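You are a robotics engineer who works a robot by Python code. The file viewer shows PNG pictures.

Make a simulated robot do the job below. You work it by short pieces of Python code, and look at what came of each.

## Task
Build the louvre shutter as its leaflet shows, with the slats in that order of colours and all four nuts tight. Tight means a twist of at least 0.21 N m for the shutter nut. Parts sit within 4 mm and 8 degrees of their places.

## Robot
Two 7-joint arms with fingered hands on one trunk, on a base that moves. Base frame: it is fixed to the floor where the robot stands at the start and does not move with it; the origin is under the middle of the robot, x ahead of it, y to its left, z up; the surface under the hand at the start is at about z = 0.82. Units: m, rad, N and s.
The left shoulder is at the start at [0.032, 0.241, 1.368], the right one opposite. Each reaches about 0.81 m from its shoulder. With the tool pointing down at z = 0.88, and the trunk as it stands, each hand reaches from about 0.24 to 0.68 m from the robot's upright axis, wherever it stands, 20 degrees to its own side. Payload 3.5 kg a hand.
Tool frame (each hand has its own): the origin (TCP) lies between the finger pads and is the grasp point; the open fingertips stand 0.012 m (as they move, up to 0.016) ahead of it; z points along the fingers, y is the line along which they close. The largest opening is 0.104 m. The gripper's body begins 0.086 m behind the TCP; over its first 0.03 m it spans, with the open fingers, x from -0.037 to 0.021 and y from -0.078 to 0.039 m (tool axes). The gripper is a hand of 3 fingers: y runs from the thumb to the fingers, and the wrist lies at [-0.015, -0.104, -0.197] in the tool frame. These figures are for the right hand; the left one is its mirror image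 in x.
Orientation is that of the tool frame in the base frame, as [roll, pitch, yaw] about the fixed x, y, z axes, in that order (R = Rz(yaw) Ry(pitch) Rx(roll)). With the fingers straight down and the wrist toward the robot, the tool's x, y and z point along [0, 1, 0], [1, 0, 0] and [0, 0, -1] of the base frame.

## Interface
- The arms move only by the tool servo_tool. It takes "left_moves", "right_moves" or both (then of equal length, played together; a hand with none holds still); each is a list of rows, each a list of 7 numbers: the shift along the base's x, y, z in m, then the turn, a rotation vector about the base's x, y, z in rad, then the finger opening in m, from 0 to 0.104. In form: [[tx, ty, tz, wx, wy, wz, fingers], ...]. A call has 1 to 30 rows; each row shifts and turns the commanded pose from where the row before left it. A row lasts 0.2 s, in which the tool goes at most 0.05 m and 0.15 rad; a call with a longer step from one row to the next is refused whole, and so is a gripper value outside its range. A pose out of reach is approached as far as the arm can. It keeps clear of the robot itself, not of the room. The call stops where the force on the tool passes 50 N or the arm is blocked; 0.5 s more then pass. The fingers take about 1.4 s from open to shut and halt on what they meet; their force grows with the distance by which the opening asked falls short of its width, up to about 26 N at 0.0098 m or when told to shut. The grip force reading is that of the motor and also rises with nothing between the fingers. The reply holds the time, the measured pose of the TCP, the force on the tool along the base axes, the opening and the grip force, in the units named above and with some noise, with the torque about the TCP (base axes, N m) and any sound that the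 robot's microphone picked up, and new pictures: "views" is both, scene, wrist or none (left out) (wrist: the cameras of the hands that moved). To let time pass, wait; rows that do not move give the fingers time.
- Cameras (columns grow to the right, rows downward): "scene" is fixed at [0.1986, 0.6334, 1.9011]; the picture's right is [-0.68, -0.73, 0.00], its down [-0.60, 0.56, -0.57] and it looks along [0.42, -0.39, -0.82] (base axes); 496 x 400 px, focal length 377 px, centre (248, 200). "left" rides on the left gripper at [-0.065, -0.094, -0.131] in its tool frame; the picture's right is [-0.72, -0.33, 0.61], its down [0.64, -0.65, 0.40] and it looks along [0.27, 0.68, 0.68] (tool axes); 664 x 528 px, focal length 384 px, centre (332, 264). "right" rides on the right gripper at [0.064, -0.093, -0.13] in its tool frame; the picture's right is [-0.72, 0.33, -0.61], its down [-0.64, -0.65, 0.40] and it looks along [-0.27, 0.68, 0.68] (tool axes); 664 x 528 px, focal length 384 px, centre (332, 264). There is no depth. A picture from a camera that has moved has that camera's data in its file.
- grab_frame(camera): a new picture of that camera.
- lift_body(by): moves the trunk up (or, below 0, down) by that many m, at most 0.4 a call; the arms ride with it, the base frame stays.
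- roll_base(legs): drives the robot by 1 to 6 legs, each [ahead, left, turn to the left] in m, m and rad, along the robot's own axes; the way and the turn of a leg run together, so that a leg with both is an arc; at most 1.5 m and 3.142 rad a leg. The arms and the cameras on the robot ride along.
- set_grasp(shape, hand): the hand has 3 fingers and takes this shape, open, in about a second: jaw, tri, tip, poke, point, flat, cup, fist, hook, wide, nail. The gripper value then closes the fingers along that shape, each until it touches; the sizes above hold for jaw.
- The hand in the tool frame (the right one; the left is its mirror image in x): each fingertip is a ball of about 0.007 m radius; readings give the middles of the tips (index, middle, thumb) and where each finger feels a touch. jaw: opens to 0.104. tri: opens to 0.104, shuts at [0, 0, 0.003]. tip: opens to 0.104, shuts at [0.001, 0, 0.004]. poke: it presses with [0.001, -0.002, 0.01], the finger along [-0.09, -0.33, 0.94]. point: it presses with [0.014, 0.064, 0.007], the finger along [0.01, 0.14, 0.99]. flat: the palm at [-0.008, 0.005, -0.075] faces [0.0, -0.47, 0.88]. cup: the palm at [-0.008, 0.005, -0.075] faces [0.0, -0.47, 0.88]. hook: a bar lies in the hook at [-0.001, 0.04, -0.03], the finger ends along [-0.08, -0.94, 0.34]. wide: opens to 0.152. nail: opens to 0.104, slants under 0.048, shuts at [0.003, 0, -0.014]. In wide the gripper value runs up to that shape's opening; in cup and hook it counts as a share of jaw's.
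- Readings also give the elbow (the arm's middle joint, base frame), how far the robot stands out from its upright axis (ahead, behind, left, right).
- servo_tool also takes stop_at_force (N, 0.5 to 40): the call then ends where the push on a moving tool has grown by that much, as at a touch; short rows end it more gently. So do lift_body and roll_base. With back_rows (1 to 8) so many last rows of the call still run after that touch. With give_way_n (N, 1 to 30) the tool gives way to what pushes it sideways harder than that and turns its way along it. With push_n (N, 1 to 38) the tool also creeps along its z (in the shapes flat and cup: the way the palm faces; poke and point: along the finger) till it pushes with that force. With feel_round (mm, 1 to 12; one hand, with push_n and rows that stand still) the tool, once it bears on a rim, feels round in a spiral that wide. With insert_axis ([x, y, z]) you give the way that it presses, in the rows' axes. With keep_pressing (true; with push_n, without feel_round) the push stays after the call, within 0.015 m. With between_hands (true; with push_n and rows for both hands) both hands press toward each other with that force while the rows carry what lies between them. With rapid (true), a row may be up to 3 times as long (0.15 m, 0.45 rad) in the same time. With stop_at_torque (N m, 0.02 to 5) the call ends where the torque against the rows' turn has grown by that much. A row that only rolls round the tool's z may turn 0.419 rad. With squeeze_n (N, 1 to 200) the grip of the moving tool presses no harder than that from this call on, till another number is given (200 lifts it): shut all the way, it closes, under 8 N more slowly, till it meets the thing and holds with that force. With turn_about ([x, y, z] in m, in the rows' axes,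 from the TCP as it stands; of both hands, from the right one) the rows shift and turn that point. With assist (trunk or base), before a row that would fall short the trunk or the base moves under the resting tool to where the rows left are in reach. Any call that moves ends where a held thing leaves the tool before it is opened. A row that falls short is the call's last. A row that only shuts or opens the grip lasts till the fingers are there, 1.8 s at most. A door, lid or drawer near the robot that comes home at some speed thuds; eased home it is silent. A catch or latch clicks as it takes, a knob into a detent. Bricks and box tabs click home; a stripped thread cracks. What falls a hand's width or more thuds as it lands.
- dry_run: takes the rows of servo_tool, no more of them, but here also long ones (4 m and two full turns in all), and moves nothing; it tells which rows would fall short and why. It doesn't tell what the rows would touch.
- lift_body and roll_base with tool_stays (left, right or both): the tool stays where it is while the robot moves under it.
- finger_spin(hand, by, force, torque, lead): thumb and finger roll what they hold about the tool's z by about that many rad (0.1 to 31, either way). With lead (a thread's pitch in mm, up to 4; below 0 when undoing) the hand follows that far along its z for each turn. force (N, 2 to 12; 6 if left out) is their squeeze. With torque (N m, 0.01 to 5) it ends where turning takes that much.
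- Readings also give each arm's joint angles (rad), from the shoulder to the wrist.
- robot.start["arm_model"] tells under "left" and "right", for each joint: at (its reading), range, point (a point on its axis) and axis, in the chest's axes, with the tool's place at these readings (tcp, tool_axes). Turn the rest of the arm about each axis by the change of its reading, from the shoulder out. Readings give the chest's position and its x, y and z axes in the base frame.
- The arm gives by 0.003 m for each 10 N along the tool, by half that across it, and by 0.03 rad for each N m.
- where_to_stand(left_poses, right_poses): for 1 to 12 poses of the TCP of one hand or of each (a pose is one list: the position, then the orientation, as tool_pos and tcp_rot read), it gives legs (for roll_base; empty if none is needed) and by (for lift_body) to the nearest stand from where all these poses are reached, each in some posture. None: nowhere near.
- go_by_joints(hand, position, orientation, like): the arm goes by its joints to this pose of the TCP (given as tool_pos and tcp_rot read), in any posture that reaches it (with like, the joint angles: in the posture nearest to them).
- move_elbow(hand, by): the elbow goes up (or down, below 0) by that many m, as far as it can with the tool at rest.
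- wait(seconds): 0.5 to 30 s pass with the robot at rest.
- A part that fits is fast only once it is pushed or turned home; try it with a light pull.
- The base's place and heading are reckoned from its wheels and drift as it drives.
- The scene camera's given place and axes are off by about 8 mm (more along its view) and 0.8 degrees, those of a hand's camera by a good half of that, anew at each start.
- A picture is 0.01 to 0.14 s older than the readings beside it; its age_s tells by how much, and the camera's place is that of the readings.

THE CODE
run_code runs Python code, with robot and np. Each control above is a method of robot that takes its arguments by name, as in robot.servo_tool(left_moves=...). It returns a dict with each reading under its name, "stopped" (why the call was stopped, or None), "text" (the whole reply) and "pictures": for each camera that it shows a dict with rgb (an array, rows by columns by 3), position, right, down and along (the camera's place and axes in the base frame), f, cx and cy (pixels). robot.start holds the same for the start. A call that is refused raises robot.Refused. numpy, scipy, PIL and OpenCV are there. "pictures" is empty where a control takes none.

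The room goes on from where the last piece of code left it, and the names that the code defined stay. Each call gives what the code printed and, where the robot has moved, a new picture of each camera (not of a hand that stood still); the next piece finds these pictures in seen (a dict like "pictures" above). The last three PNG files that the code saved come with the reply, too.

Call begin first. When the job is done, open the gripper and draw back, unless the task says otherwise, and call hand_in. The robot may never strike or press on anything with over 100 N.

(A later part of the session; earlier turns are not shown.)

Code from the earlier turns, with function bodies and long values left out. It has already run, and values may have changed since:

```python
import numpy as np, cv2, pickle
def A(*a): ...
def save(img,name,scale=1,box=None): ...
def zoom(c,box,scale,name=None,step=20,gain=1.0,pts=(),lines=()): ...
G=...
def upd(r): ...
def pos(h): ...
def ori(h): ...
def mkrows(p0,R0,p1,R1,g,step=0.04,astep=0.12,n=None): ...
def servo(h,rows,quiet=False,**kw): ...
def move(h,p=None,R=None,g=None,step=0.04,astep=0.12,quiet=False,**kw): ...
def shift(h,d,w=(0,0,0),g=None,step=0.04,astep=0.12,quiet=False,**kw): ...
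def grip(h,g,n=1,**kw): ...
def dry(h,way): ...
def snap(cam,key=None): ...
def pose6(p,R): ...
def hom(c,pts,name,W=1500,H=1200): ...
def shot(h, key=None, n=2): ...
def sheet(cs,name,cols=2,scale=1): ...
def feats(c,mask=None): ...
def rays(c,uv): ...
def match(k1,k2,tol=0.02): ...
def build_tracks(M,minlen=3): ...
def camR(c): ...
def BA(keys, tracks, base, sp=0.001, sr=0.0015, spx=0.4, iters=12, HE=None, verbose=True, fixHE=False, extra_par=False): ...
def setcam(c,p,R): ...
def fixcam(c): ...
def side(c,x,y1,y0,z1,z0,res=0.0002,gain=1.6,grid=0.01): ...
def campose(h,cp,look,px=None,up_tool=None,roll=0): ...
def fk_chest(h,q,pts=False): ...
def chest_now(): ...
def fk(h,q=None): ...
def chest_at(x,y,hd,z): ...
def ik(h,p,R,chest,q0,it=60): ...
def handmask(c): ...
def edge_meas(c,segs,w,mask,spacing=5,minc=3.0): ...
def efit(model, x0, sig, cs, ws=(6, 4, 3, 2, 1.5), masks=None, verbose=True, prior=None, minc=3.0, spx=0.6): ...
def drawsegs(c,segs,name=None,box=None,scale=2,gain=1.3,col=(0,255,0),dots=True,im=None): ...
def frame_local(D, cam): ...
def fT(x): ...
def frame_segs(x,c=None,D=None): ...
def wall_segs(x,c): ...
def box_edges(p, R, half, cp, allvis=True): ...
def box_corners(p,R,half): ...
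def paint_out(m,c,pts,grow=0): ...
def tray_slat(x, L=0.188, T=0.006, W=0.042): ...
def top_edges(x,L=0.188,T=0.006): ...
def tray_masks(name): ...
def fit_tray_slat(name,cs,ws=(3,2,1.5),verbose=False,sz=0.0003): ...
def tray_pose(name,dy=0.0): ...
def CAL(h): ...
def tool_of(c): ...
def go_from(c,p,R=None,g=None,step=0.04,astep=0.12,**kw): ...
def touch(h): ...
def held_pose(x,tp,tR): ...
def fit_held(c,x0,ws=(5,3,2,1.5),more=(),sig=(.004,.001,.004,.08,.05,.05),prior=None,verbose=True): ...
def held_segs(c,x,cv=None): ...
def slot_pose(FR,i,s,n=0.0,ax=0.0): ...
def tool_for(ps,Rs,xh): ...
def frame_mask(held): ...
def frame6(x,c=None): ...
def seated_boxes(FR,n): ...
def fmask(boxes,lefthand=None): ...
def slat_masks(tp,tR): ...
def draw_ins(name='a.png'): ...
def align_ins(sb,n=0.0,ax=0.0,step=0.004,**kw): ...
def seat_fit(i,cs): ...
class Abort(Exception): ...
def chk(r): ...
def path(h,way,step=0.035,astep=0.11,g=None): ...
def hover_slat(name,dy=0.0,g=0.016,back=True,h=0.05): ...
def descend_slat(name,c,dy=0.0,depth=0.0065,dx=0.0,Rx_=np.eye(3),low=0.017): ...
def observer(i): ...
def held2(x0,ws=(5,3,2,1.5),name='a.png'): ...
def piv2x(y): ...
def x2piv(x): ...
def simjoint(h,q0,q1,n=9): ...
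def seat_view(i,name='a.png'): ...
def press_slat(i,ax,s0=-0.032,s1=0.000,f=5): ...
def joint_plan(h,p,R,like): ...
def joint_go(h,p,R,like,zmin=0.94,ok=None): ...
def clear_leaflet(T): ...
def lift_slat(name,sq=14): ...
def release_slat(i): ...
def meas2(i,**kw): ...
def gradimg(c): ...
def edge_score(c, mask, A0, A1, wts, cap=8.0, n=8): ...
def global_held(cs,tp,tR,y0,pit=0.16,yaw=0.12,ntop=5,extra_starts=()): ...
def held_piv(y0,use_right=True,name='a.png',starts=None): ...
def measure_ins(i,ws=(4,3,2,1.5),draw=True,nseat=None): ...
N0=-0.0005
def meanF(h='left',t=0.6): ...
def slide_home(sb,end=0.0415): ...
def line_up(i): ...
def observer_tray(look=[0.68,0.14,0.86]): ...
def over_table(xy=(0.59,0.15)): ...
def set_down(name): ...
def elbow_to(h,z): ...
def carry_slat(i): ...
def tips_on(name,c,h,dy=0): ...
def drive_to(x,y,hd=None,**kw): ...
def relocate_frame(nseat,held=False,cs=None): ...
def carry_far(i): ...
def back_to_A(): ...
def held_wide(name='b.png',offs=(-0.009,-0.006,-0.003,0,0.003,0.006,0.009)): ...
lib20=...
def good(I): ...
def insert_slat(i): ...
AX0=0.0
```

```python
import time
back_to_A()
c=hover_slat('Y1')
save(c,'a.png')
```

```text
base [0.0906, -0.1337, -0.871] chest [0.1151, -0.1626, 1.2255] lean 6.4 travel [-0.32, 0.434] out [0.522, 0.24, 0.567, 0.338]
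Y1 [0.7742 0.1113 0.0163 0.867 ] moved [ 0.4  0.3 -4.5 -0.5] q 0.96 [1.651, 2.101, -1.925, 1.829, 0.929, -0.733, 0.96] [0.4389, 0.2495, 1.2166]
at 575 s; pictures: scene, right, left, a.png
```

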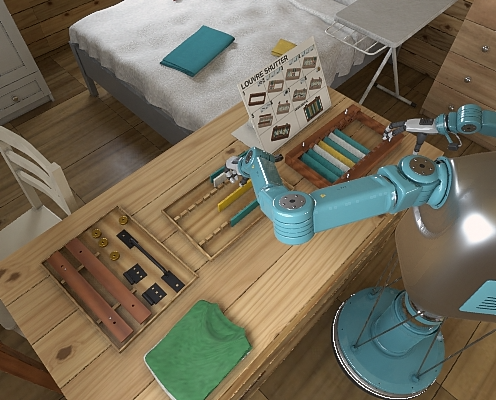

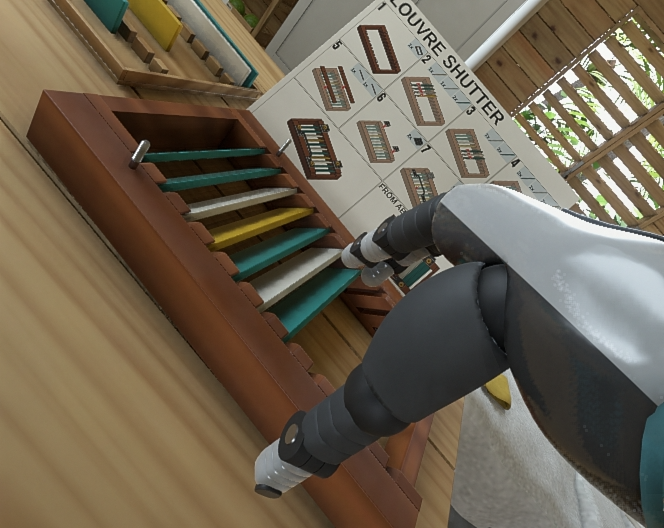

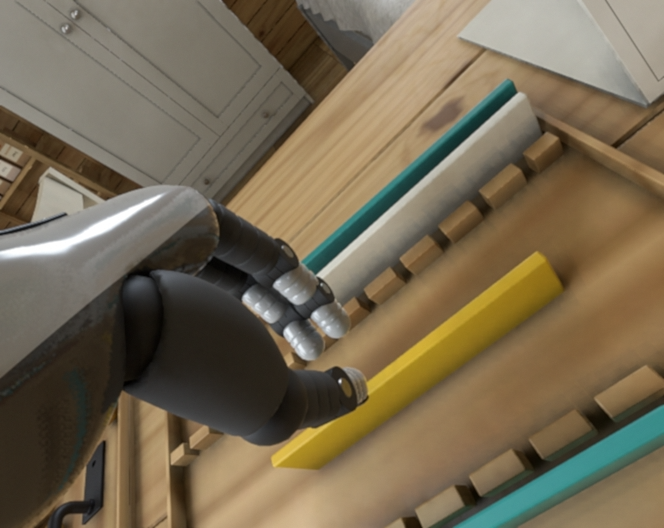

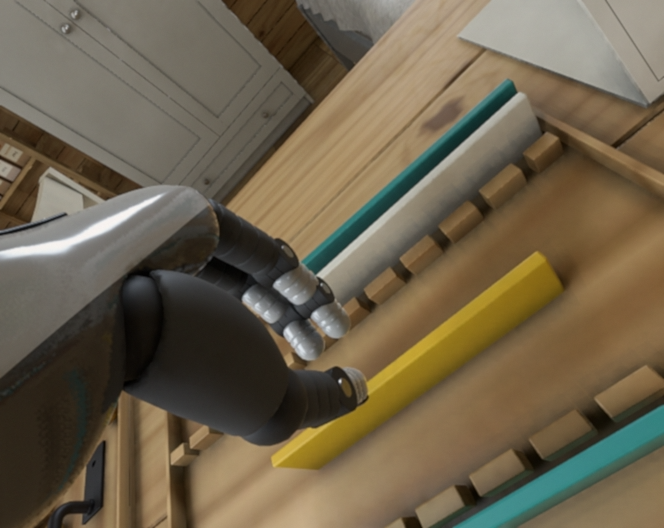

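```python
c=descend_slat('Y1',c)
lift_slat('Y1',sq=200)
carry_far(7)
```

```text
low hover err [ -0.5  -1.2 -16.3]
 astride [-1.7  2.   6. ] slat moved [ 0.6 -0.   1.9  0.4]
 grip 0.0024 25.8 ['left_touch: [[-0.0069, 0.003, 0.0028], [0.0111, 0.0042, 0.003], [-0.0003, -0.0027, 0.0032]]']
 piv [ 0.0017  0.001   0.0088  0.0722 -0.0066  0.0422] q 0.92 score 157 bottom ends [0.7719 0.0167 0.9084] [0.7768 0.2036 0.9069]
 joints [1.503, 1.166, -1.395, 1.801, 1.463, -1.473, 0.003] elbow [0.606, 0.0392, 1.2074]
base [0.0953, -0.2891, -0.874] chest [0.1213, -0.3198, 1.2309] lean 6.3 travel [-0.325, 0.429] out [0.512, 0.24, 0.573, 0.381]
fit n 297 med 0.23 in 0.78 x [ 0.6466 -0.3308  0.0003  0.8659] sd [0.0631 0.1052 0.5625 0.0675]
 frame shift [-1.3  0.7 -0.6 -0.4]
 piv [0.0011 0.0013 0.0095 0.0771 0.0067 0.013 ] q 0.66 score 190 bottom ends [ 0.5503 -0.4266  0.8812] [ 0.7373 -0.4259  0.8836]
at 594 s; pictures: scene, right, left, a.png, b.png
```

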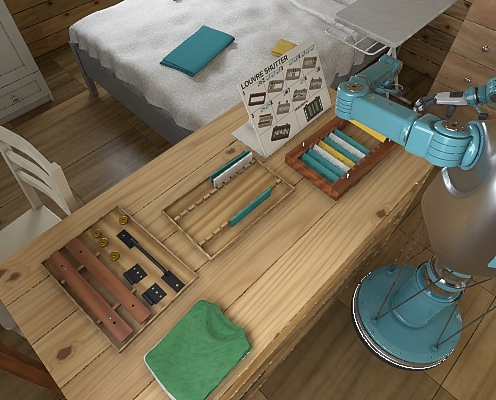

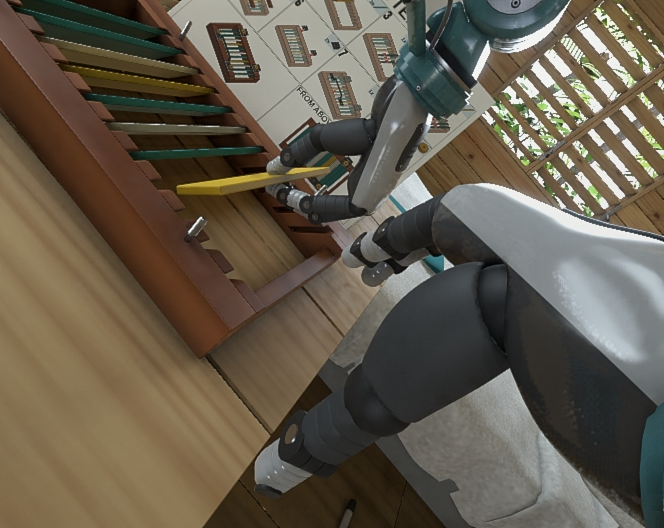

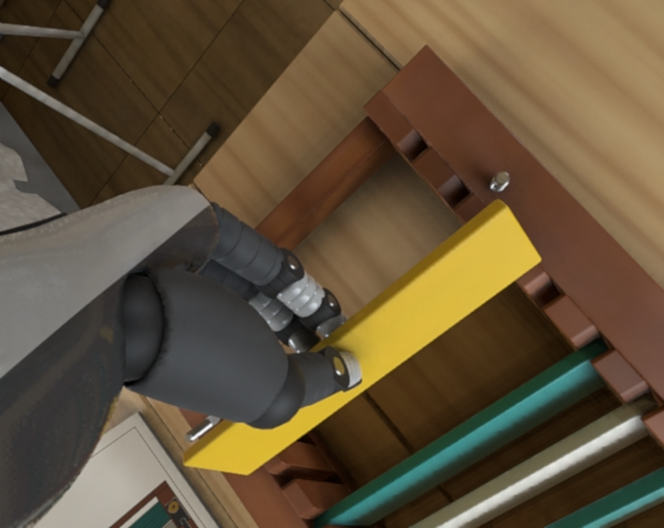

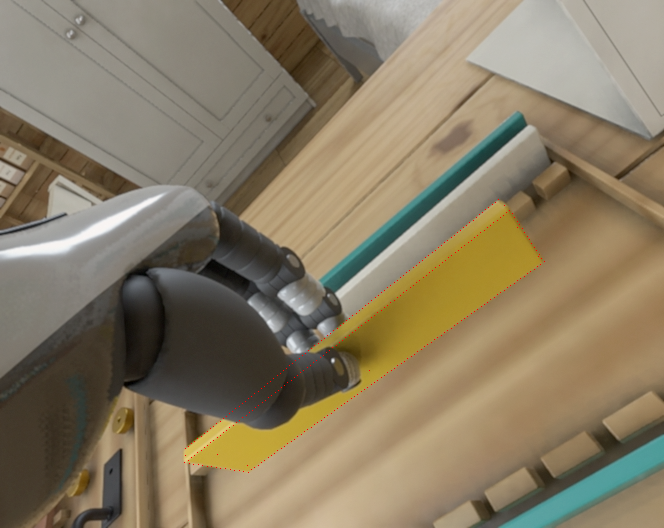

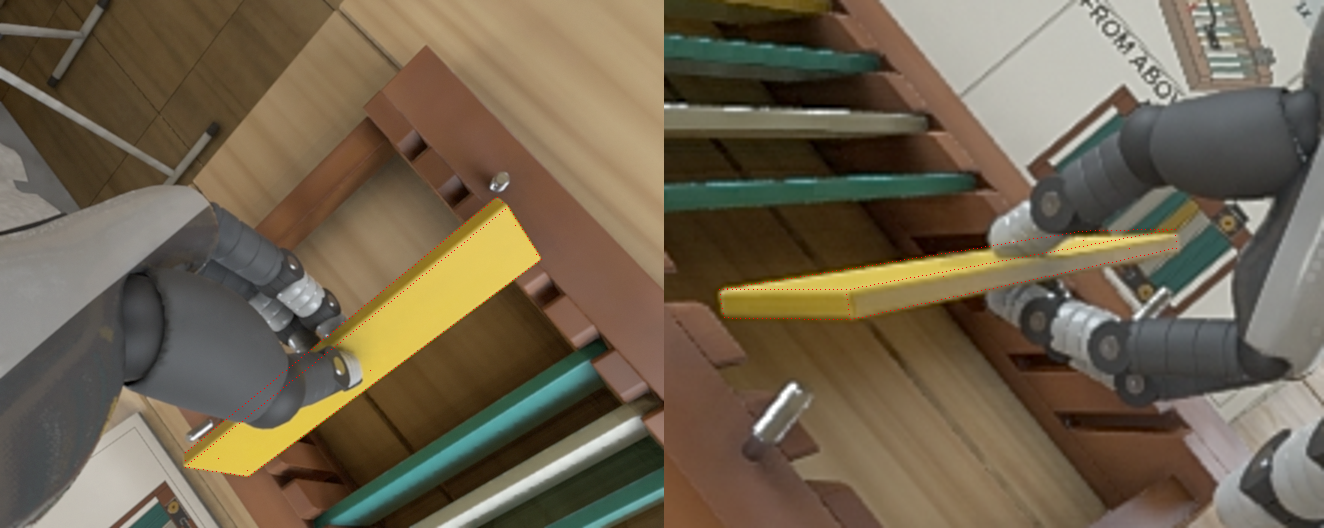

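```python
line_up(7)
insert_slat(7)
release_slat(7)
```

```text
near [ -2.1   2.4 -21.6] far [ -2.1   1.6 -24. ] tilt 2.9 | hand [0.111 0.01  0.018] q [0.8  0.91 0.77] 206 fr [ 0.6458 -0.3306  0.0025  0.8664]
 near [ -0.1  -0.2 -12.5] far [ -0.1  -0.4 -11.9] tilt 0.1 | hand [0.11  0.009 0.019] q [0.76 0.91 0.79] 224 fr [ 0.6459 -0.3309  0.0019  0.8665]
 near [ 0.8 -1.5 -7.3] far [ 0.7 -1.2 -8.8] tilt -2.1 | hand [0.077 0.01  0.019] q [0.8  0.91 0.85] 240 fr [ 0.6452 -0.3308  0.0014  0.8665]
L t 601.6 p [0.6449, -0.4234, 0.8867] rpy [-146.3   -0.5    0.7] F [0.0, 1.1, 0.7] M [0.07, -0.03, -0.09] w 0.0022 gf 26.3 STOP:stopped in row 12 (left hand): the force on the tool changed by as much as was asked; the commanded pose now lies on the row's line, as far along as the tool got
   | left_touch: [[-0.0055, 0.0024, 0.0023], [0.0102, 0.0033, 0.0025], [0.0, -0.0041, 0.0025]]
   | left joints allow a turn about the tool's z of: [1.396, -1.571]
   | stopped in row 12 (left hand): the force on the tool changed by as much as was asked; the commanded pose now lies on the row's line, as far along as the tool got
 near [ 4.1 -1.2 17.5] far [ 3.  -4.4 -2.1] tilt 1.4 | hand [0.136 0.106 0.001] q [0.72 0.92 0.73] 198 fr [ 0.6462 -0.331   0.0006  0.8669]
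Traceback (most recent call last):
  File "code102", line 2, in <module>
    insert_slat(7)
    ~~~~~~~~~~~^^^
Abort: an end is not in
at 603 s; pictures: scene, left, a.png
```

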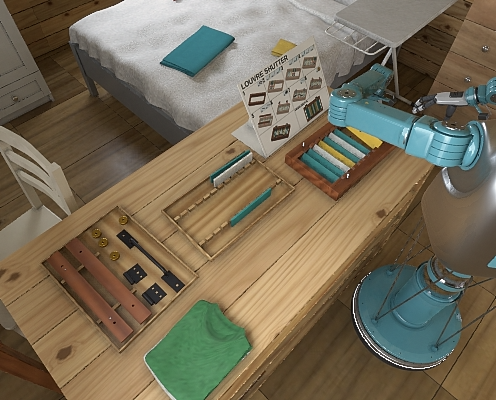

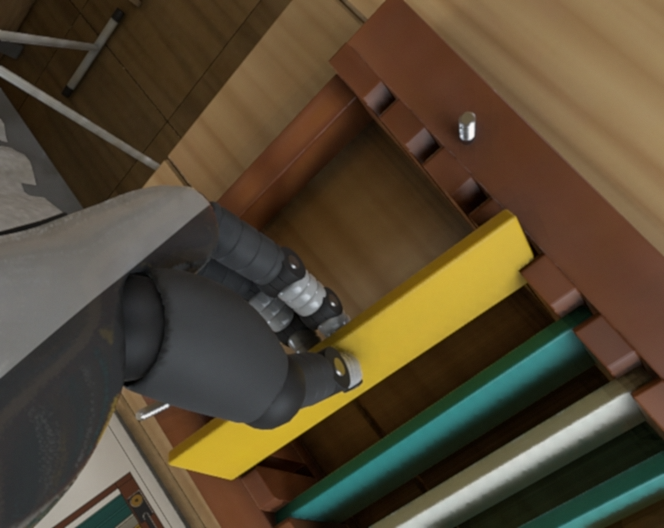

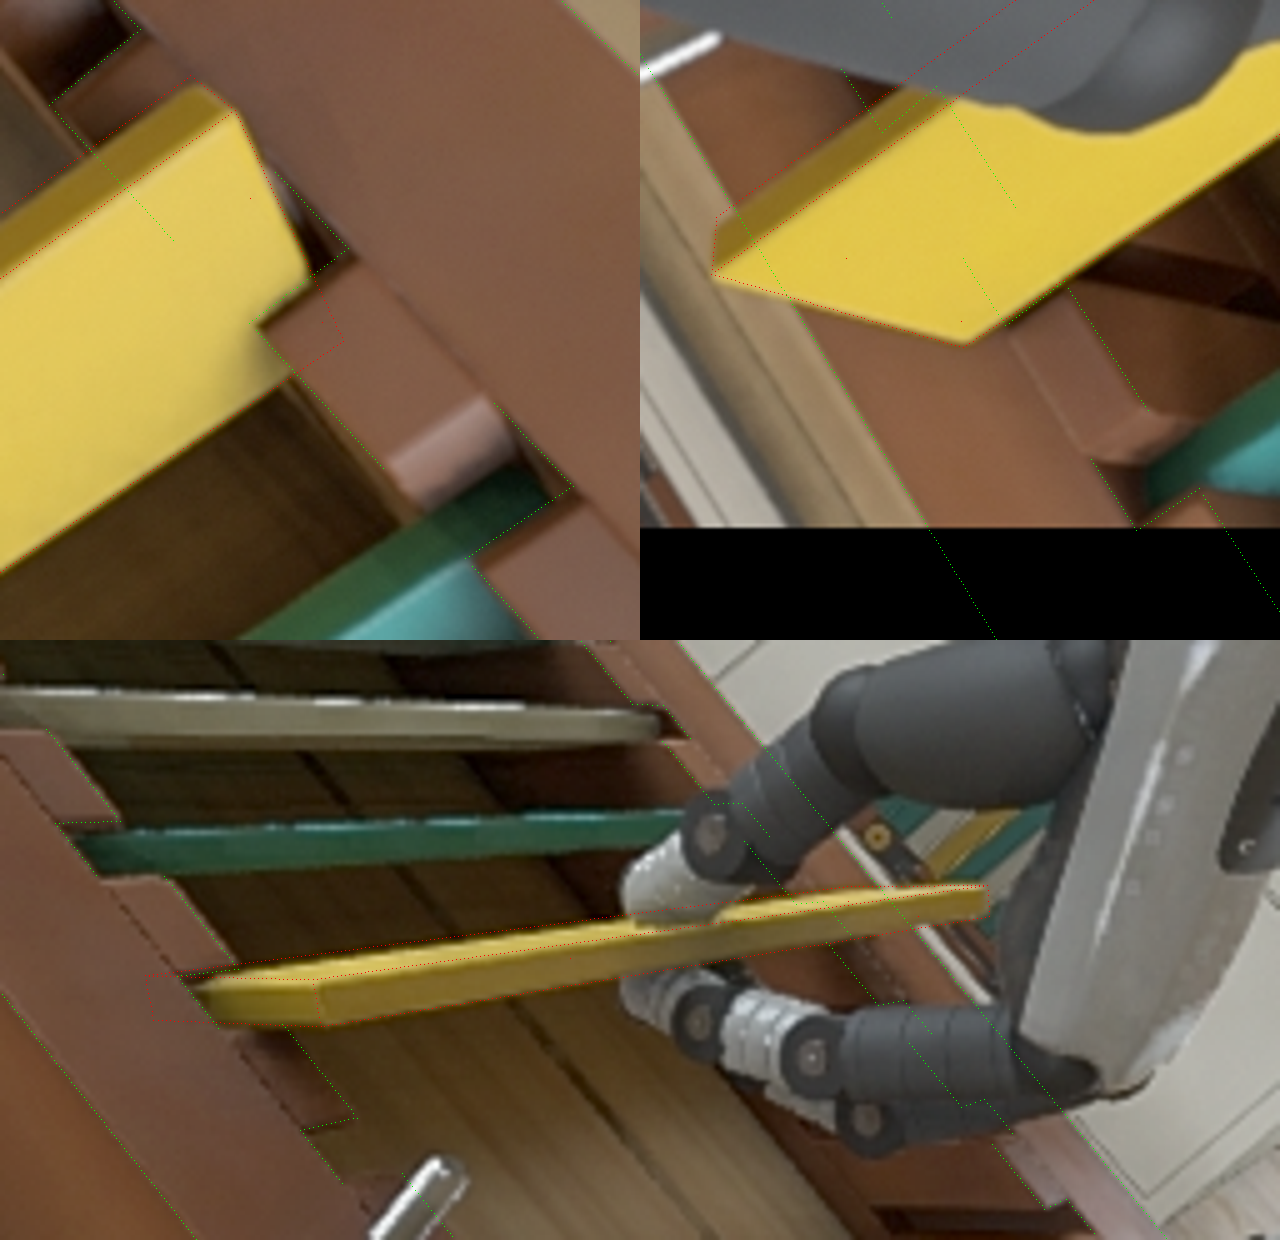

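```python
chk(shift('left',G.ins['Rsl']@A(0,0,-0.028),step=0.003,quiet=True))
line_up(7)
```

```text
near [ -1.6  -4.6 -17.7] far [ -1.7  -0.4 -21.3] tilt -0.8 | hand [0.101 0.02  0.039] q [0.82 0.9  0.88] 250 fr [ 0.6461 -0.3316  0.002   0.8663]
 near [  0.9   1.3 -12. ] far [  0.9  -0.8 -10.5] tilt -0.6 | hand [0.091 0.017 0.031] q [0.75 0.91 0.79] 237 fr [ 0.6463 -0.3313  0.0014  0.866 ]
 near [ 1.2 -1.3 -7.9] far [ 1.2 -0.8 -8.8] tilt 0.2 | hand [0.092 0.017 0.031] q [0.79 0.89 0.82] 231 fr [ 0.646  -0.3304  0.0016  0.8659]
 near [-0.4  1.5 -7. ] far [-0.4  0.2 -7.8] tilt -1.3 | hand [0.065 0.022 0.029] q [0.78 0.9  0.84] 235 fr [ 0.6461 -0.3312  0.0017  0.8659]
 near [ 0.2 -2.  -9. ] far [ 0.2 -0.4 -8. ] tilt 1.6 | hand [0.095 0.019 0.03 ] q [0.75 0.91 0.76] 209 fr [ 0.6464 -0.3308  0.0005  0.8668]
 near [-1.2  0.3 -8. ] far [-1.2 -0.1 -8.2] tilt 0.0 | hand [0.094 0.019 0.03 ] q [0.79 0.9  0.77] 175 fr [ 0.6459 -0.3312  0.0014  0.8663]
at 615 s; pictures: scene, left, a.png
```

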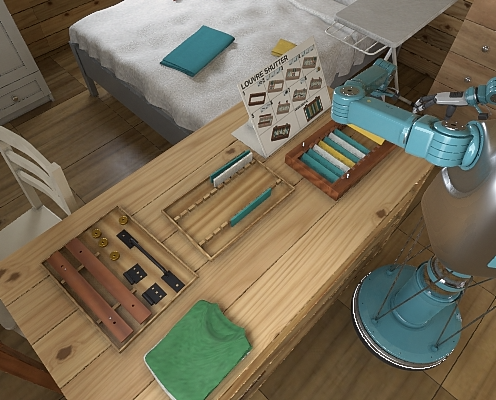

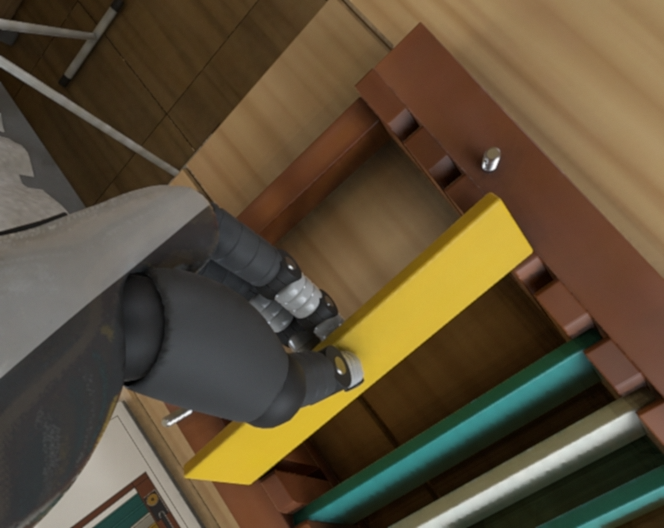

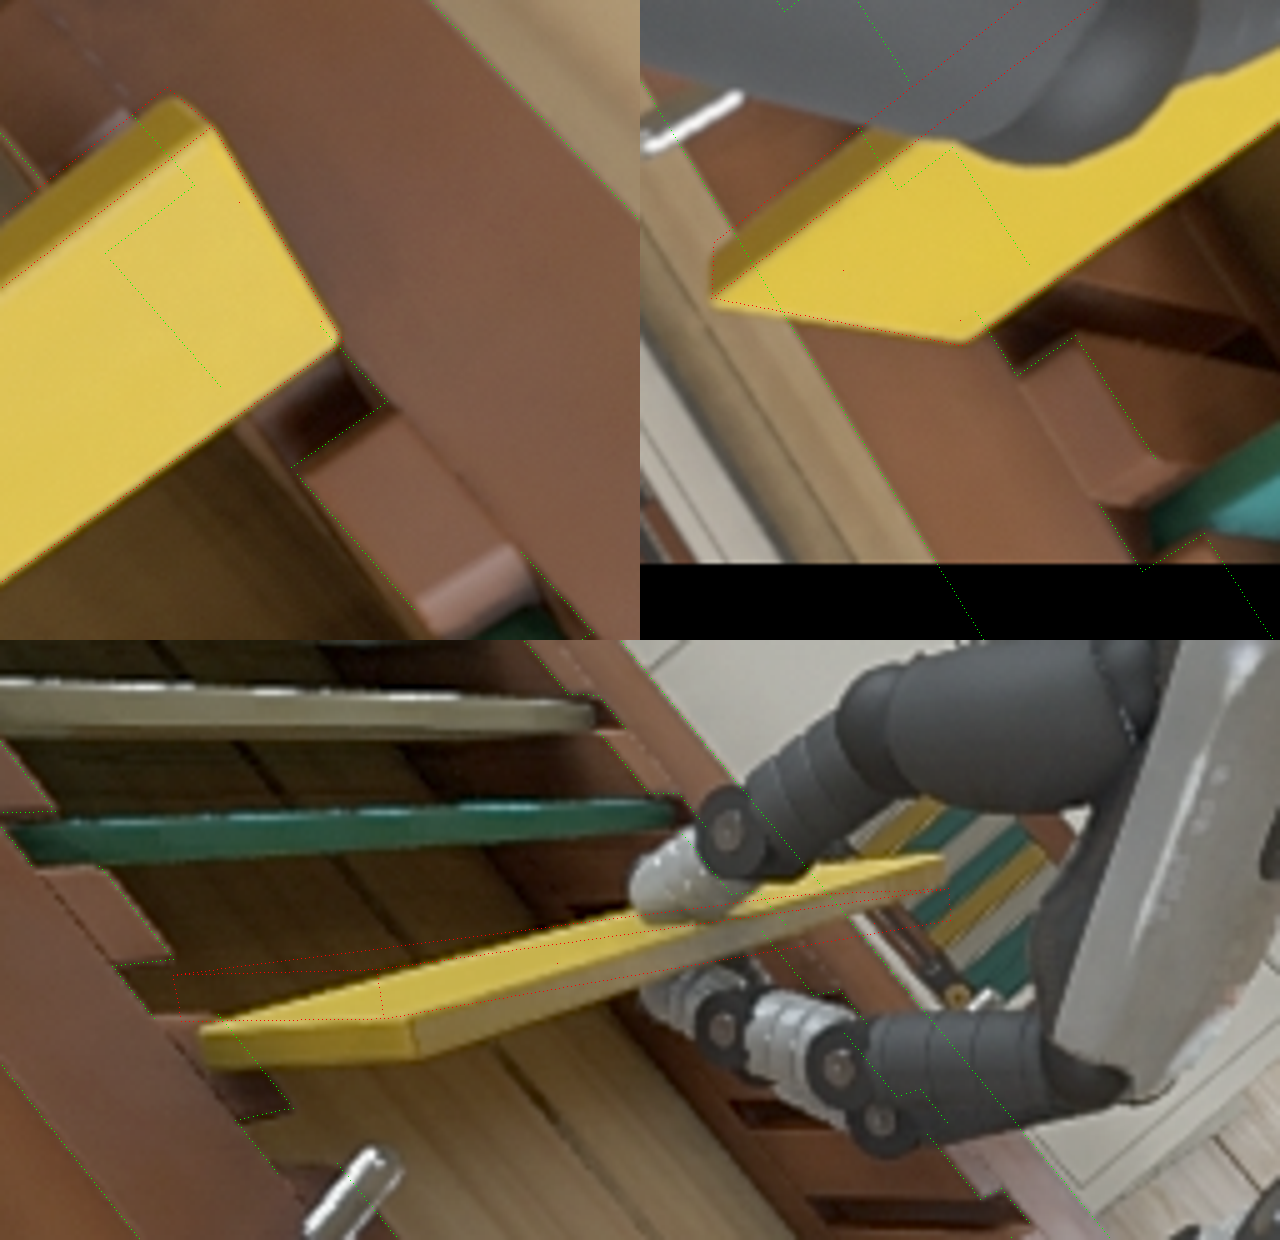

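```python
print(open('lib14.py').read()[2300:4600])
print(G.y0, touch('left'))
y=held_wide()
print(touch('left'))
```

```text
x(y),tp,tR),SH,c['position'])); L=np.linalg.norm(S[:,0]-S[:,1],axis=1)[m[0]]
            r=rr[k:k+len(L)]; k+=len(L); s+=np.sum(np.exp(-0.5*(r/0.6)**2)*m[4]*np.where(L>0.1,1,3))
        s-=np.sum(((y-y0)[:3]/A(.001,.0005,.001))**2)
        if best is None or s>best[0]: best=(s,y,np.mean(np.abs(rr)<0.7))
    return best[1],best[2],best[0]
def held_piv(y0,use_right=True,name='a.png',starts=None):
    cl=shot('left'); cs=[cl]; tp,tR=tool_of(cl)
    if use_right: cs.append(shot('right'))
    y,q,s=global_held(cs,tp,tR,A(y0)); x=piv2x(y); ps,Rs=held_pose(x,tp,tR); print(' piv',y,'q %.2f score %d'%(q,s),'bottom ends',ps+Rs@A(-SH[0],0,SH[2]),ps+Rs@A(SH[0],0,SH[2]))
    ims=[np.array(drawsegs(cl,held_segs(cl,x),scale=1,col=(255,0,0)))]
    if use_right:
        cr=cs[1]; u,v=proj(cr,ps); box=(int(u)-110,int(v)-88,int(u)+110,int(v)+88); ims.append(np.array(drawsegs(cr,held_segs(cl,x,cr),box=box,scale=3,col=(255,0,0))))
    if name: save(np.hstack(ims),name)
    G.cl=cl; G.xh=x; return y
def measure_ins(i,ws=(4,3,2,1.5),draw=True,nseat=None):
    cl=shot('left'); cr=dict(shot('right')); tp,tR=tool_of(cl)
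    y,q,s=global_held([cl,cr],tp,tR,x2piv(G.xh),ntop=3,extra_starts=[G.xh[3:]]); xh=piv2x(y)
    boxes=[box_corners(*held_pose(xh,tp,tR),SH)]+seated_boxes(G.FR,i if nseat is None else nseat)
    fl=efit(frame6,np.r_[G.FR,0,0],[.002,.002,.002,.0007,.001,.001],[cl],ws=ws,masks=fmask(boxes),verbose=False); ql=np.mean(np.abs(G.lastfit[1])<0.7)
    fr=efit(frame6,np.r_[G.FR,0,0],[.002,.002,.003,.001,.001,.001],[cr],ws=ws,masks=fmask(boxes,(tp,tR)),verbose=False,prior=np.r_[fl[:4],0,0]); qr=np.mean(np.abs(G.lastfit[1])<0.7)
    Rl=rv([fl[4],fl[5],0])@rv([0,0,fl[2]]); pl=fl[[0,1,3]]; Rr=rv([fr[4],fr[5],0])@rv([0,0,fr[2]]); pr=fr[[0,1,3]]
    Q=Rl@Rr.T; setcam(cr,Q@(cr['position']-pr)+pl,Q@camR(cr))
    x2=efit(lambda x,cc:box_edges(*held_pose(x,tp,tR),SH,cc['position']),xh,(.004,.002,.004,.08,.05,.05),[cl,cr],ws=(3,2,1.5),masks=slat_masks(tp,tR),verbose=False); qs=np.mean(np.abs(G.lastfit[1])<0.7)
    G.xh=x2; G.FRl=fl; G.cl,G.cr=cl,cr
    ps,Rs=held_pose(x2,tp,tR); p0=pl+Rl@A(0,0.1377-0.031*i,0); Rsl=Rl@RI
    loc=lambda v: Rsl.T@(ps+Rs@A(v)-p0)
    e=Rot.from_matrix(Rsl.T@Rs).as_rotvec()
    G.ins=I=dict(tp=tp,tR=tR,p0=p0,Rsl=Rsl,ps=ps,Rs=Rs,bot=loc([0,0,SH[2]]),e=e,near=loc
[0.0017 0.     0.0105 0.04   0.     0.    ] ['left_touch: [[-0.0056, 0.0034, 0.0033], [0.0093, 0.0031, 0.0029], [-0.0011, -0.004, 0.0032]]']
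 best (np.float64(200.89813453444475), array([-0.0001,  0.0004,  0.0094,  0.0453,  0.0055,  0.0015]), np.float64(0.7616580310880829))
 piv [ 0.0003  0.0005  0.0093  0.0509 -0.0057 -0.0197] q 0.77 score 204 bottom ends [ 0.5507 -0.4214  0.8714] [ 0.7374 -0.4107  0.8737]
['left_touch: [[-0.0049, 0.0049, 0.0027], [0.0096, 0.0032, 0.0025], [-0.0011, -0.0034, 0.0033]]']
at 617 s; pictures: scene, b.png
```

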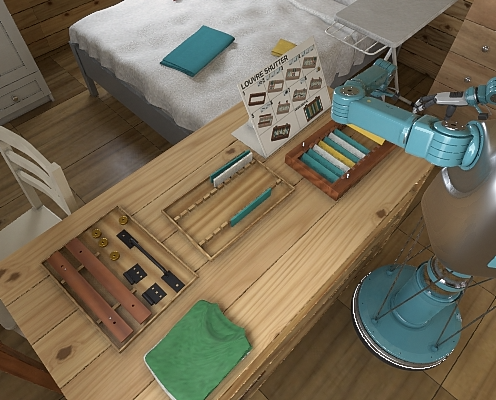

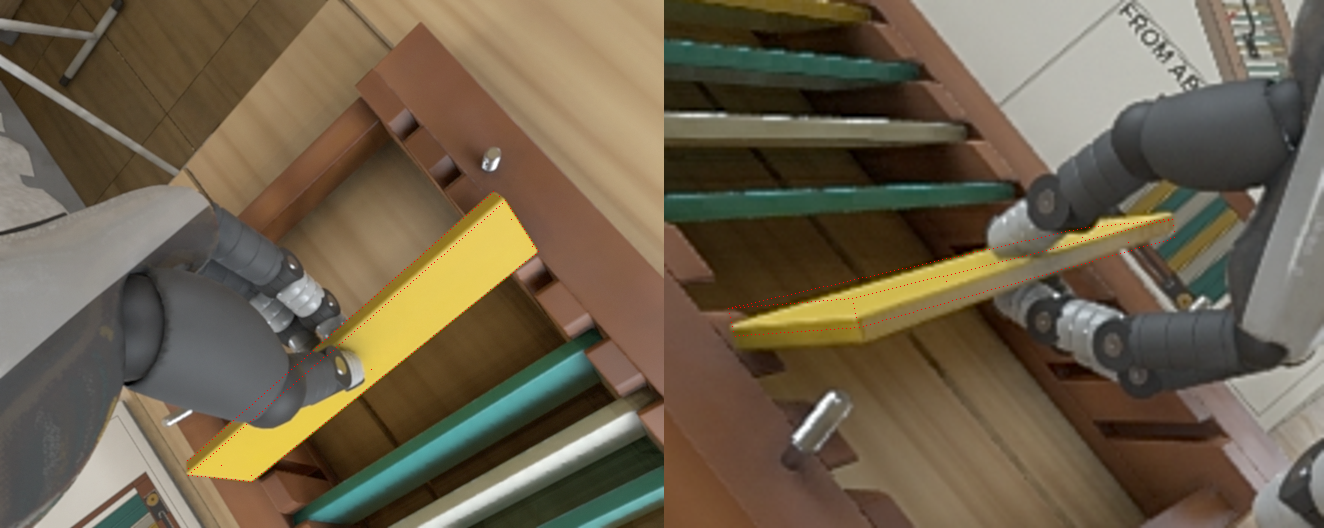

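```python
ims=[]
for k in range(6):
    c=snap('right'); ims.append(np.array(zoom(c,(160,130,340,220),3,step=0)))
    print(G.r['t'],G.r['left_gripper_width'],G.r['left_finger_force'],touch('left'),G.r['left_fingertips'])
save(np.vstack([np.hstack(ims[:2]),np.hstack(ims[2:4]),np.hstack(ims[4:])]),'a.png')
```

```text
616.9 0.002 25.7 ['left_touch: [[-0.0049, 0.0049, 0.0027], [0.0096, 0.0032, 0.0025], [-0.0011, -0.0034, 0.0033]]'] [[-0.0048, 0.0068, 0.0033], [0.0102, 0.007, 0.0023], [-0.0009, -0.0076, 0.0032]]
616.9 0.002 25.7 ['left_touch: [[-0.0049, 0.0049, 0.0027], [0.0096, 0.0032, 0.0025], [-0.0011, -0.0034, 0.0033]]'] [[-0.0048, 0.0068, 0.0033], [0.0102, 0.007, 0.0023], [-0.0009, -0.0076, 0.0032]]
616.9 0.002 25.7 ['left_touch: [[-0.0049, 0.0049, 0.0027], [0.0096, 0.0032, 0.0025], [-0.0011, -0.0034, 0.0033]]'] [[-0.0048, 0.0068, 0.0033], [0.0102, 0.007, 0.0023], [-0.0009, -0.0076, 0.0032]]
616.9 0.002 25.7 ['left_touch: [[-0.0049, 0.0049, 0.0027], [0.0096, 0.0032, 0.0025], [-0.0011, -0.0034, 0.0033]]'] [[-0.0048, 0.0068, 0.0033], [0.0102, 0.007, 0.0023], [-0.0009, -0.0076, 0.0032]]
616.9 0.002 25.7 ['left_touch: [[-0.0049, 0.0049, 0.0027], [0.0096, 0.0032, 0.0025], [-0.0011, -0.0034, 0.0033]]'] [[-0.0048, 0.0068, 0.0033], [0.0102, 0.007, 0.0023], [-0.0009, -0.0076, 0.0032]]
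616.9 0.002 25.7 ['left_touch: [[-0.0049, 0.0049, 0.0027], [0.0096, 0.0032, 0.0025], [-0.0011, -0.0034, 0.0033]]'] [[-0.0048, 0.0068, 0.0033], [0.0102, 0.007, 0.0023], [-0.0009, -0.0076, 0.0032]]
at 617 s; pictures: a.png
```

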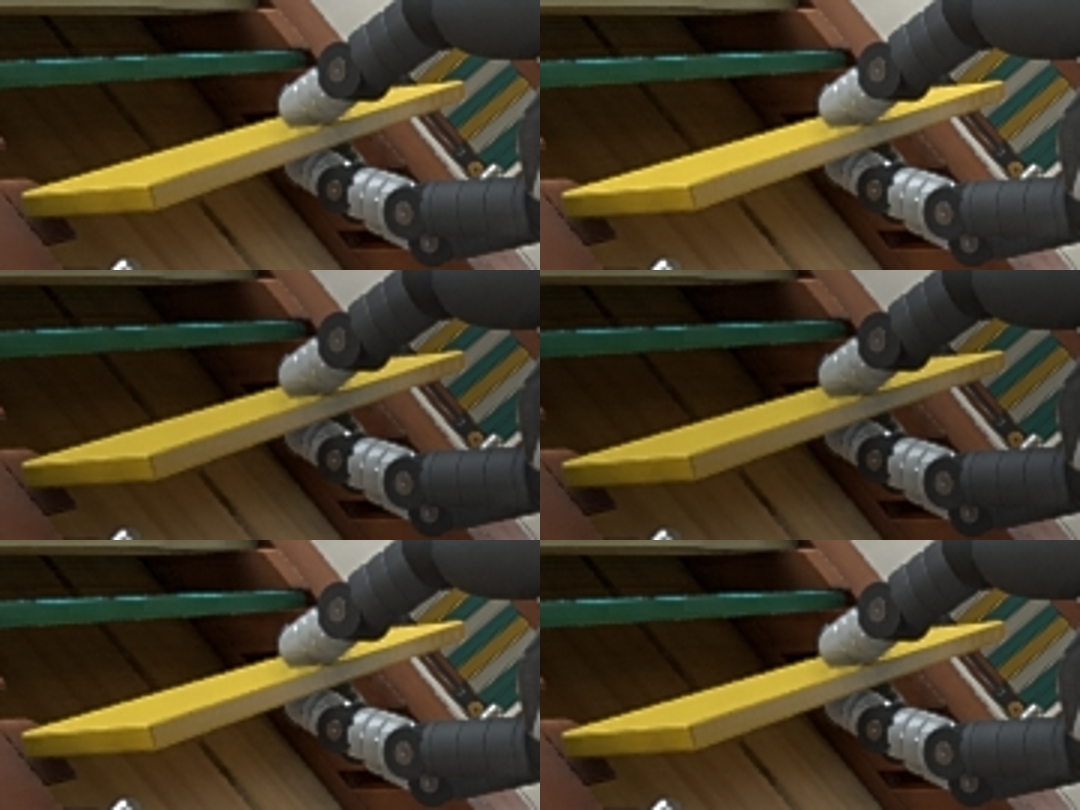

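```python
src='''
def shot(h,key=None,n=2,wait=True):
    if wait and not (h=='right' and getattr(G,'lastshot',None)==('left',G.r['t'])): upd(robot.wait(seconds=0.5))
    c=dict(snap(h)); c['tp']=pos(h); c['tR']=ori(h); c['hand']=h
    c['raw']={k:np.array(c[k]) for k in ('position','right','down','along')}
    c['base']=list(G.r['robot x, y, heading']); c['t']=G.r['t']; c['tips']=A(G.r[h+'_fingertips']); c['q']=list(G.r[h+'_joint angles'])
    c=fixcam(c); G.lastshot=(h,G.r['t'])
    if key: G.shots[key]=c
    return c
'''
open('lib21.py','w').write(src); exec(src)
chk(shift('left',G.ins['Rsl']@A(0,0,-0.008),step=0.003,quiet=True))
for k in range(3):
    y=held_piv(G.y0,name='abc'[k]+'.png'); print(G.r['t'],touch('left'))
```

```text
piv [ 0.0004  0.0013  0.0099  0.0548  0.0061 -0.0177] q 0.75 score 219 bottom ends [ 0.5511 -0.4246  0.8749] [ 0.7378 -0.4157  0.8788]
618.5 ['left_touch: [[-0.0052, 0.0024, 0.0034], [0.009, 0.0027, 0.0026], [-0.0013, -0.0041, 0.0031]]']
 piv [0.0024 0.0015 0.0101 0.0621 0.017  0.0982] q 0.78 score 189 bottom ends [ 0.5535 -0.4152  0.8803] [ 0.7401 -0.4249  0.873 ]
619.0 ['left_touch: [[-0.0054, 0.003, 0.0034], [0.0109, 0.0033, 0.003], [0.002, -0.0032, 0.0036]]']
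 piv [0.0041 0.0015 0.0088 0.0884 0.0425 0.0894] q 0.89 score 175 bottom ends [ 0.556  -0.4149  0.8795] [ 0.7427 -0.426   0.8767]
619.5 ['left_touch: [[-0.0037, 0.0028, 0.0038], [0.011, 0.0043, 0.0033], [0.0033, -0.0033, 0.0036]]']
at 619 s; pictures: scene, left, a.png, b.png, c.png
```

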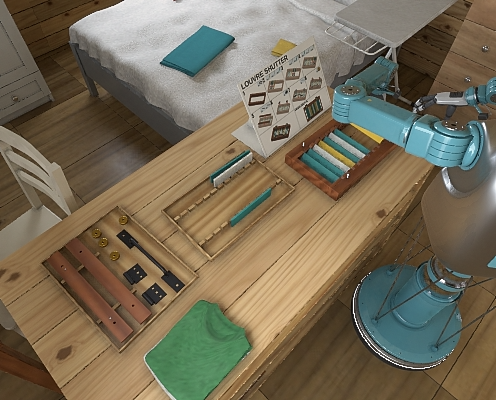

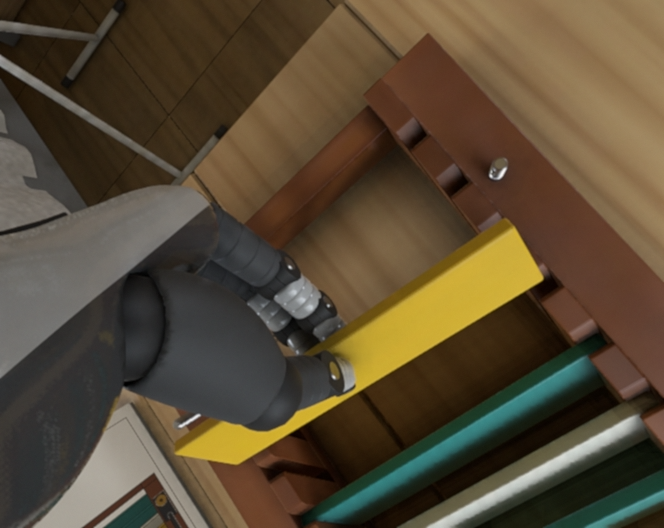

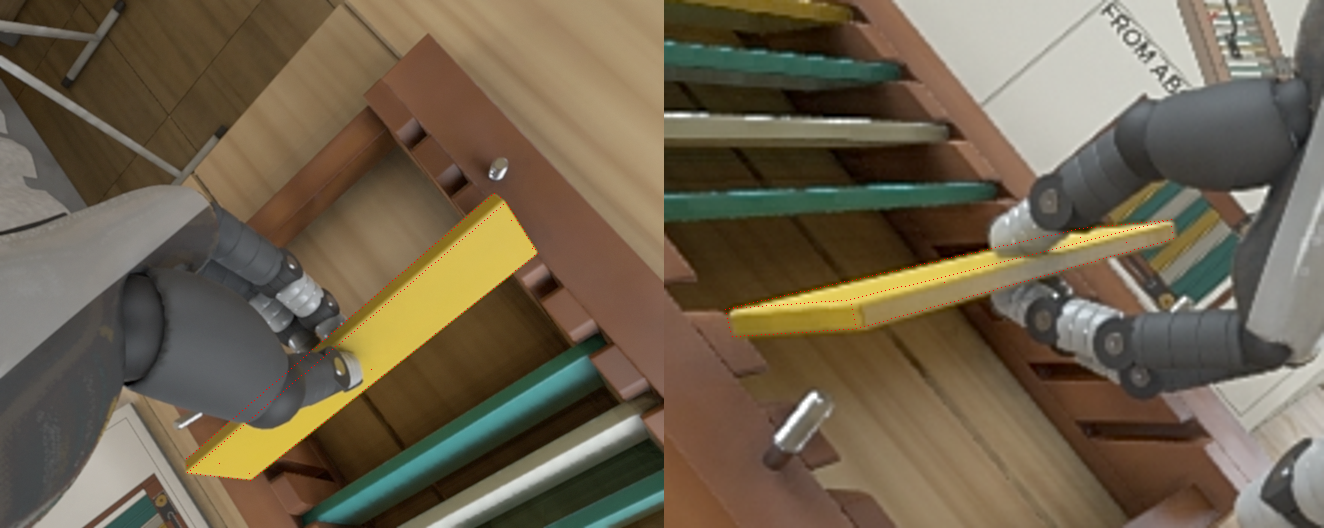

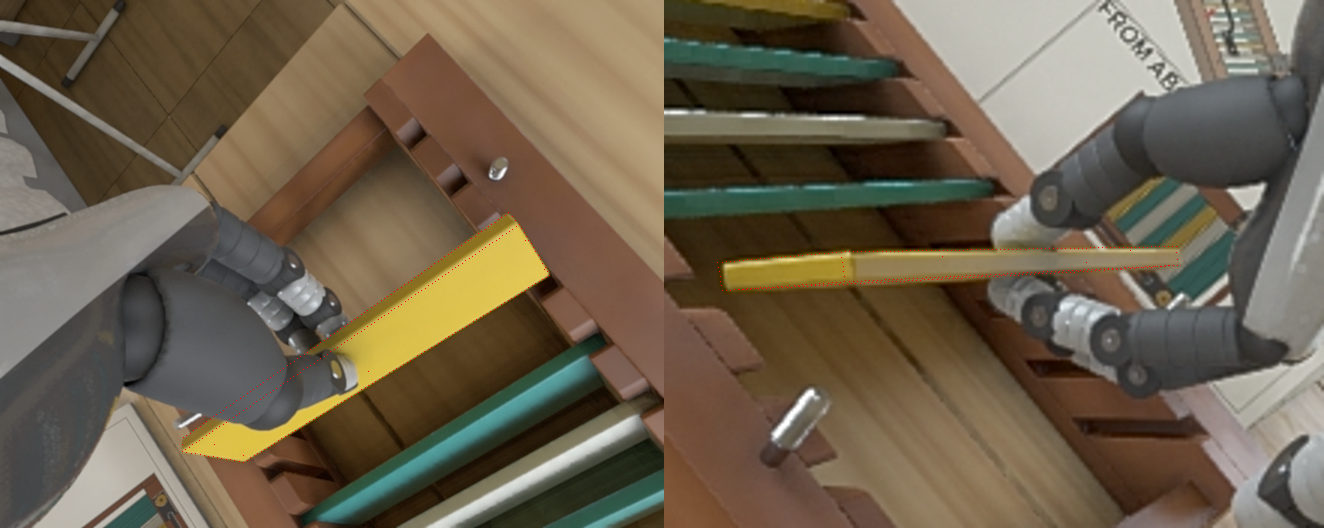

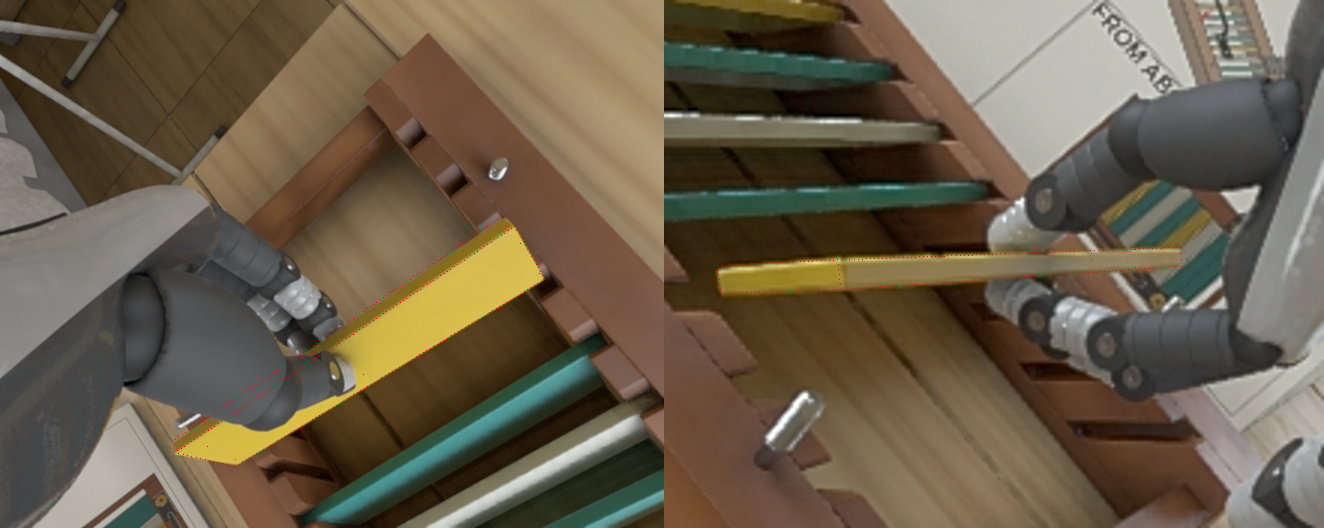

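```python
def sample(n):
    for k in range(n):
        cl=shot('left'); cr=shot('right'); tp,tR=tool_of(cl); y,q,s=global_held([cl,cr],tp,tR,G.y0,ntop=3); G.xh=piv2x(y)
        print(G.r['t'],y,round(q,2),int(s),G.r['left_finger_force'],np.round(A(G.r['left_fingertips'])[:,0]*1000,1))
sample(4)
grip('left',0.0,1,squeeze_n=12,quiet=True)
sample(6)
```

```text
620.0 [0.     0.0009 0.01   0.083  0.1486 0.1176] 0.57 112 26.0 [-11.2  10.3   2.7]
620.5 [-0.      0.0012  0.0087  0.0993  0.0643  0.0127] 0.74 173 25.7 [-9.9 11.   0.8]
621.0 [0.0013 0.0006 0.0092 0.0545 0.0137 0.125 ] 0.77 202 26.0 [-11.8  10.2   0. ]
621.5 [ 0.0009  0.0016  0.0093  0.0791  0.0169 -0.1251] 0.68 220 25.7 [-5.1 10.6 -1.5]
622.7 [ 0.0009  0.0011  0.0088  0.0596  0.0109 -0.0857] 0.76 215 11.7 [-6.1 10.6 -1.1]
623.2 [ 0.0006  0.0009  0.0098  0.0204  0.003  -0.0323] 0.76 216 12.3 [-7.3 10.9 -1.1]
623.8 [ 0.0006  0.0013  0.009   0.0541  0.0012 -0.0319] 0.78 218 11.8 [-7.3 10.9 -1.1]
624.3 [ 0.0006  0.0009  0.0098  0.0199  0.0024 -0.0316] 0.77 217 12.1 [-7.3 10.9 -1.1]
624.8 [ 0.0012  0.0011  0.0098  0.0136  0.0023 -0.044 ] 0.78 211 11.8 [-5.9 10.9  0.5]
625.3 [ 0.0014  0.001   0.0095  0.0116 -0.0013 -0.0434] 0.76 216 12.1 [-5.9 10.9  0.5]
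at 625 s; pictures: scene
```

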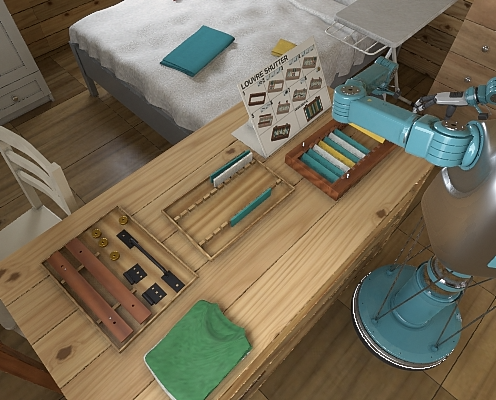

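```python
line_up(7)
insert_slat(7)
```

```text
near [ -0.2   8.5 -17.5] far [ -0.8  -5.7 -13.1] tilt -2.7 | hand [ 0.047 -0.002 -0.045] q [0.81 0.93 0.8 ] 218 fr [ 0.6455 -0.3308  0.0019  0.8665]
 near [  1.2  -9.2 -16.3] far [  0.3   8.6 -13. ] tilt -0.6 | hand [ 0.042 -0.017  0.052] q [0.79 0.91 0.83] 213 fr [ 0.6453 -0.3307  0.0009  0.8658]
 near [-1.1 -0.1 -5.4] far [-1.1 -2.4 -4.7] tilt 1.4 | hand [ 0.061 -0.02   0.042] q [0.67 0.92 0.78] 206 fr [ 0.6459 -0.3306 -0.0004  0.8663]
 near [-0.1  0.9 -5.9] far [-0.2 -0.9 -8.1] tilt -2.3 | hand [ 0.023 -0.009  0.032] q [0.76 0.92 0.83] 230 fr [ 0.6461 -0.3311 -0.0001  0.8659]
 near [ 0.5 -0.2 -6.3] far [ 0.5 -1.1 -8.3] tilt 0.0 | hand [ 0.028 -0.002  0.028] q [0.76 0.9  0.82] 208 fr [ 0.646  -0.3302  0.0007  0.8657]
L t 634.7 p [0.6435, -0.4285, 0.8884] rpy [-141.6   -1.8    1.1] F [0.3, 0.6, -0.3] M [0.01, 0.01, -0.02] w 0.0024 gf 11.8 STOP:stopped in row 11 (left hand): the force on the tool changed by as much as was asked; the commanded pose now lies on the row's line, as far along as the tool got
   | left_touch: [[-0.0075, 0.003, 0.0039], [0.0117, 0.0027, 0.003], [0.0008, -0.0045, 0.0036]]
   | left joints allow a turn about the tool's z of: [1.222, -1.396]
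   | stopped in row 11 (left hand): the force on the tool changed by as much as was asked; the commanded pose now lies on the row's line, as far along as the tool got
 near [ 0.1 -0.4  5.5] far [ 0.1 -0.7  3.2] tilt 2.4 | hand [0.07  0.    0.029] q [0.81 0.93 0.77] 228 fr [ 0.6452 -0.3308  0.0013  0.8665]
Traceback (most recent call last):
  File "code108", line 2, in <module>
    insert_slat(7)
    ~~~~~~~~~~~^^^
Abort: an end is not in
at 635 s; pictures: scene, left, a.png
```

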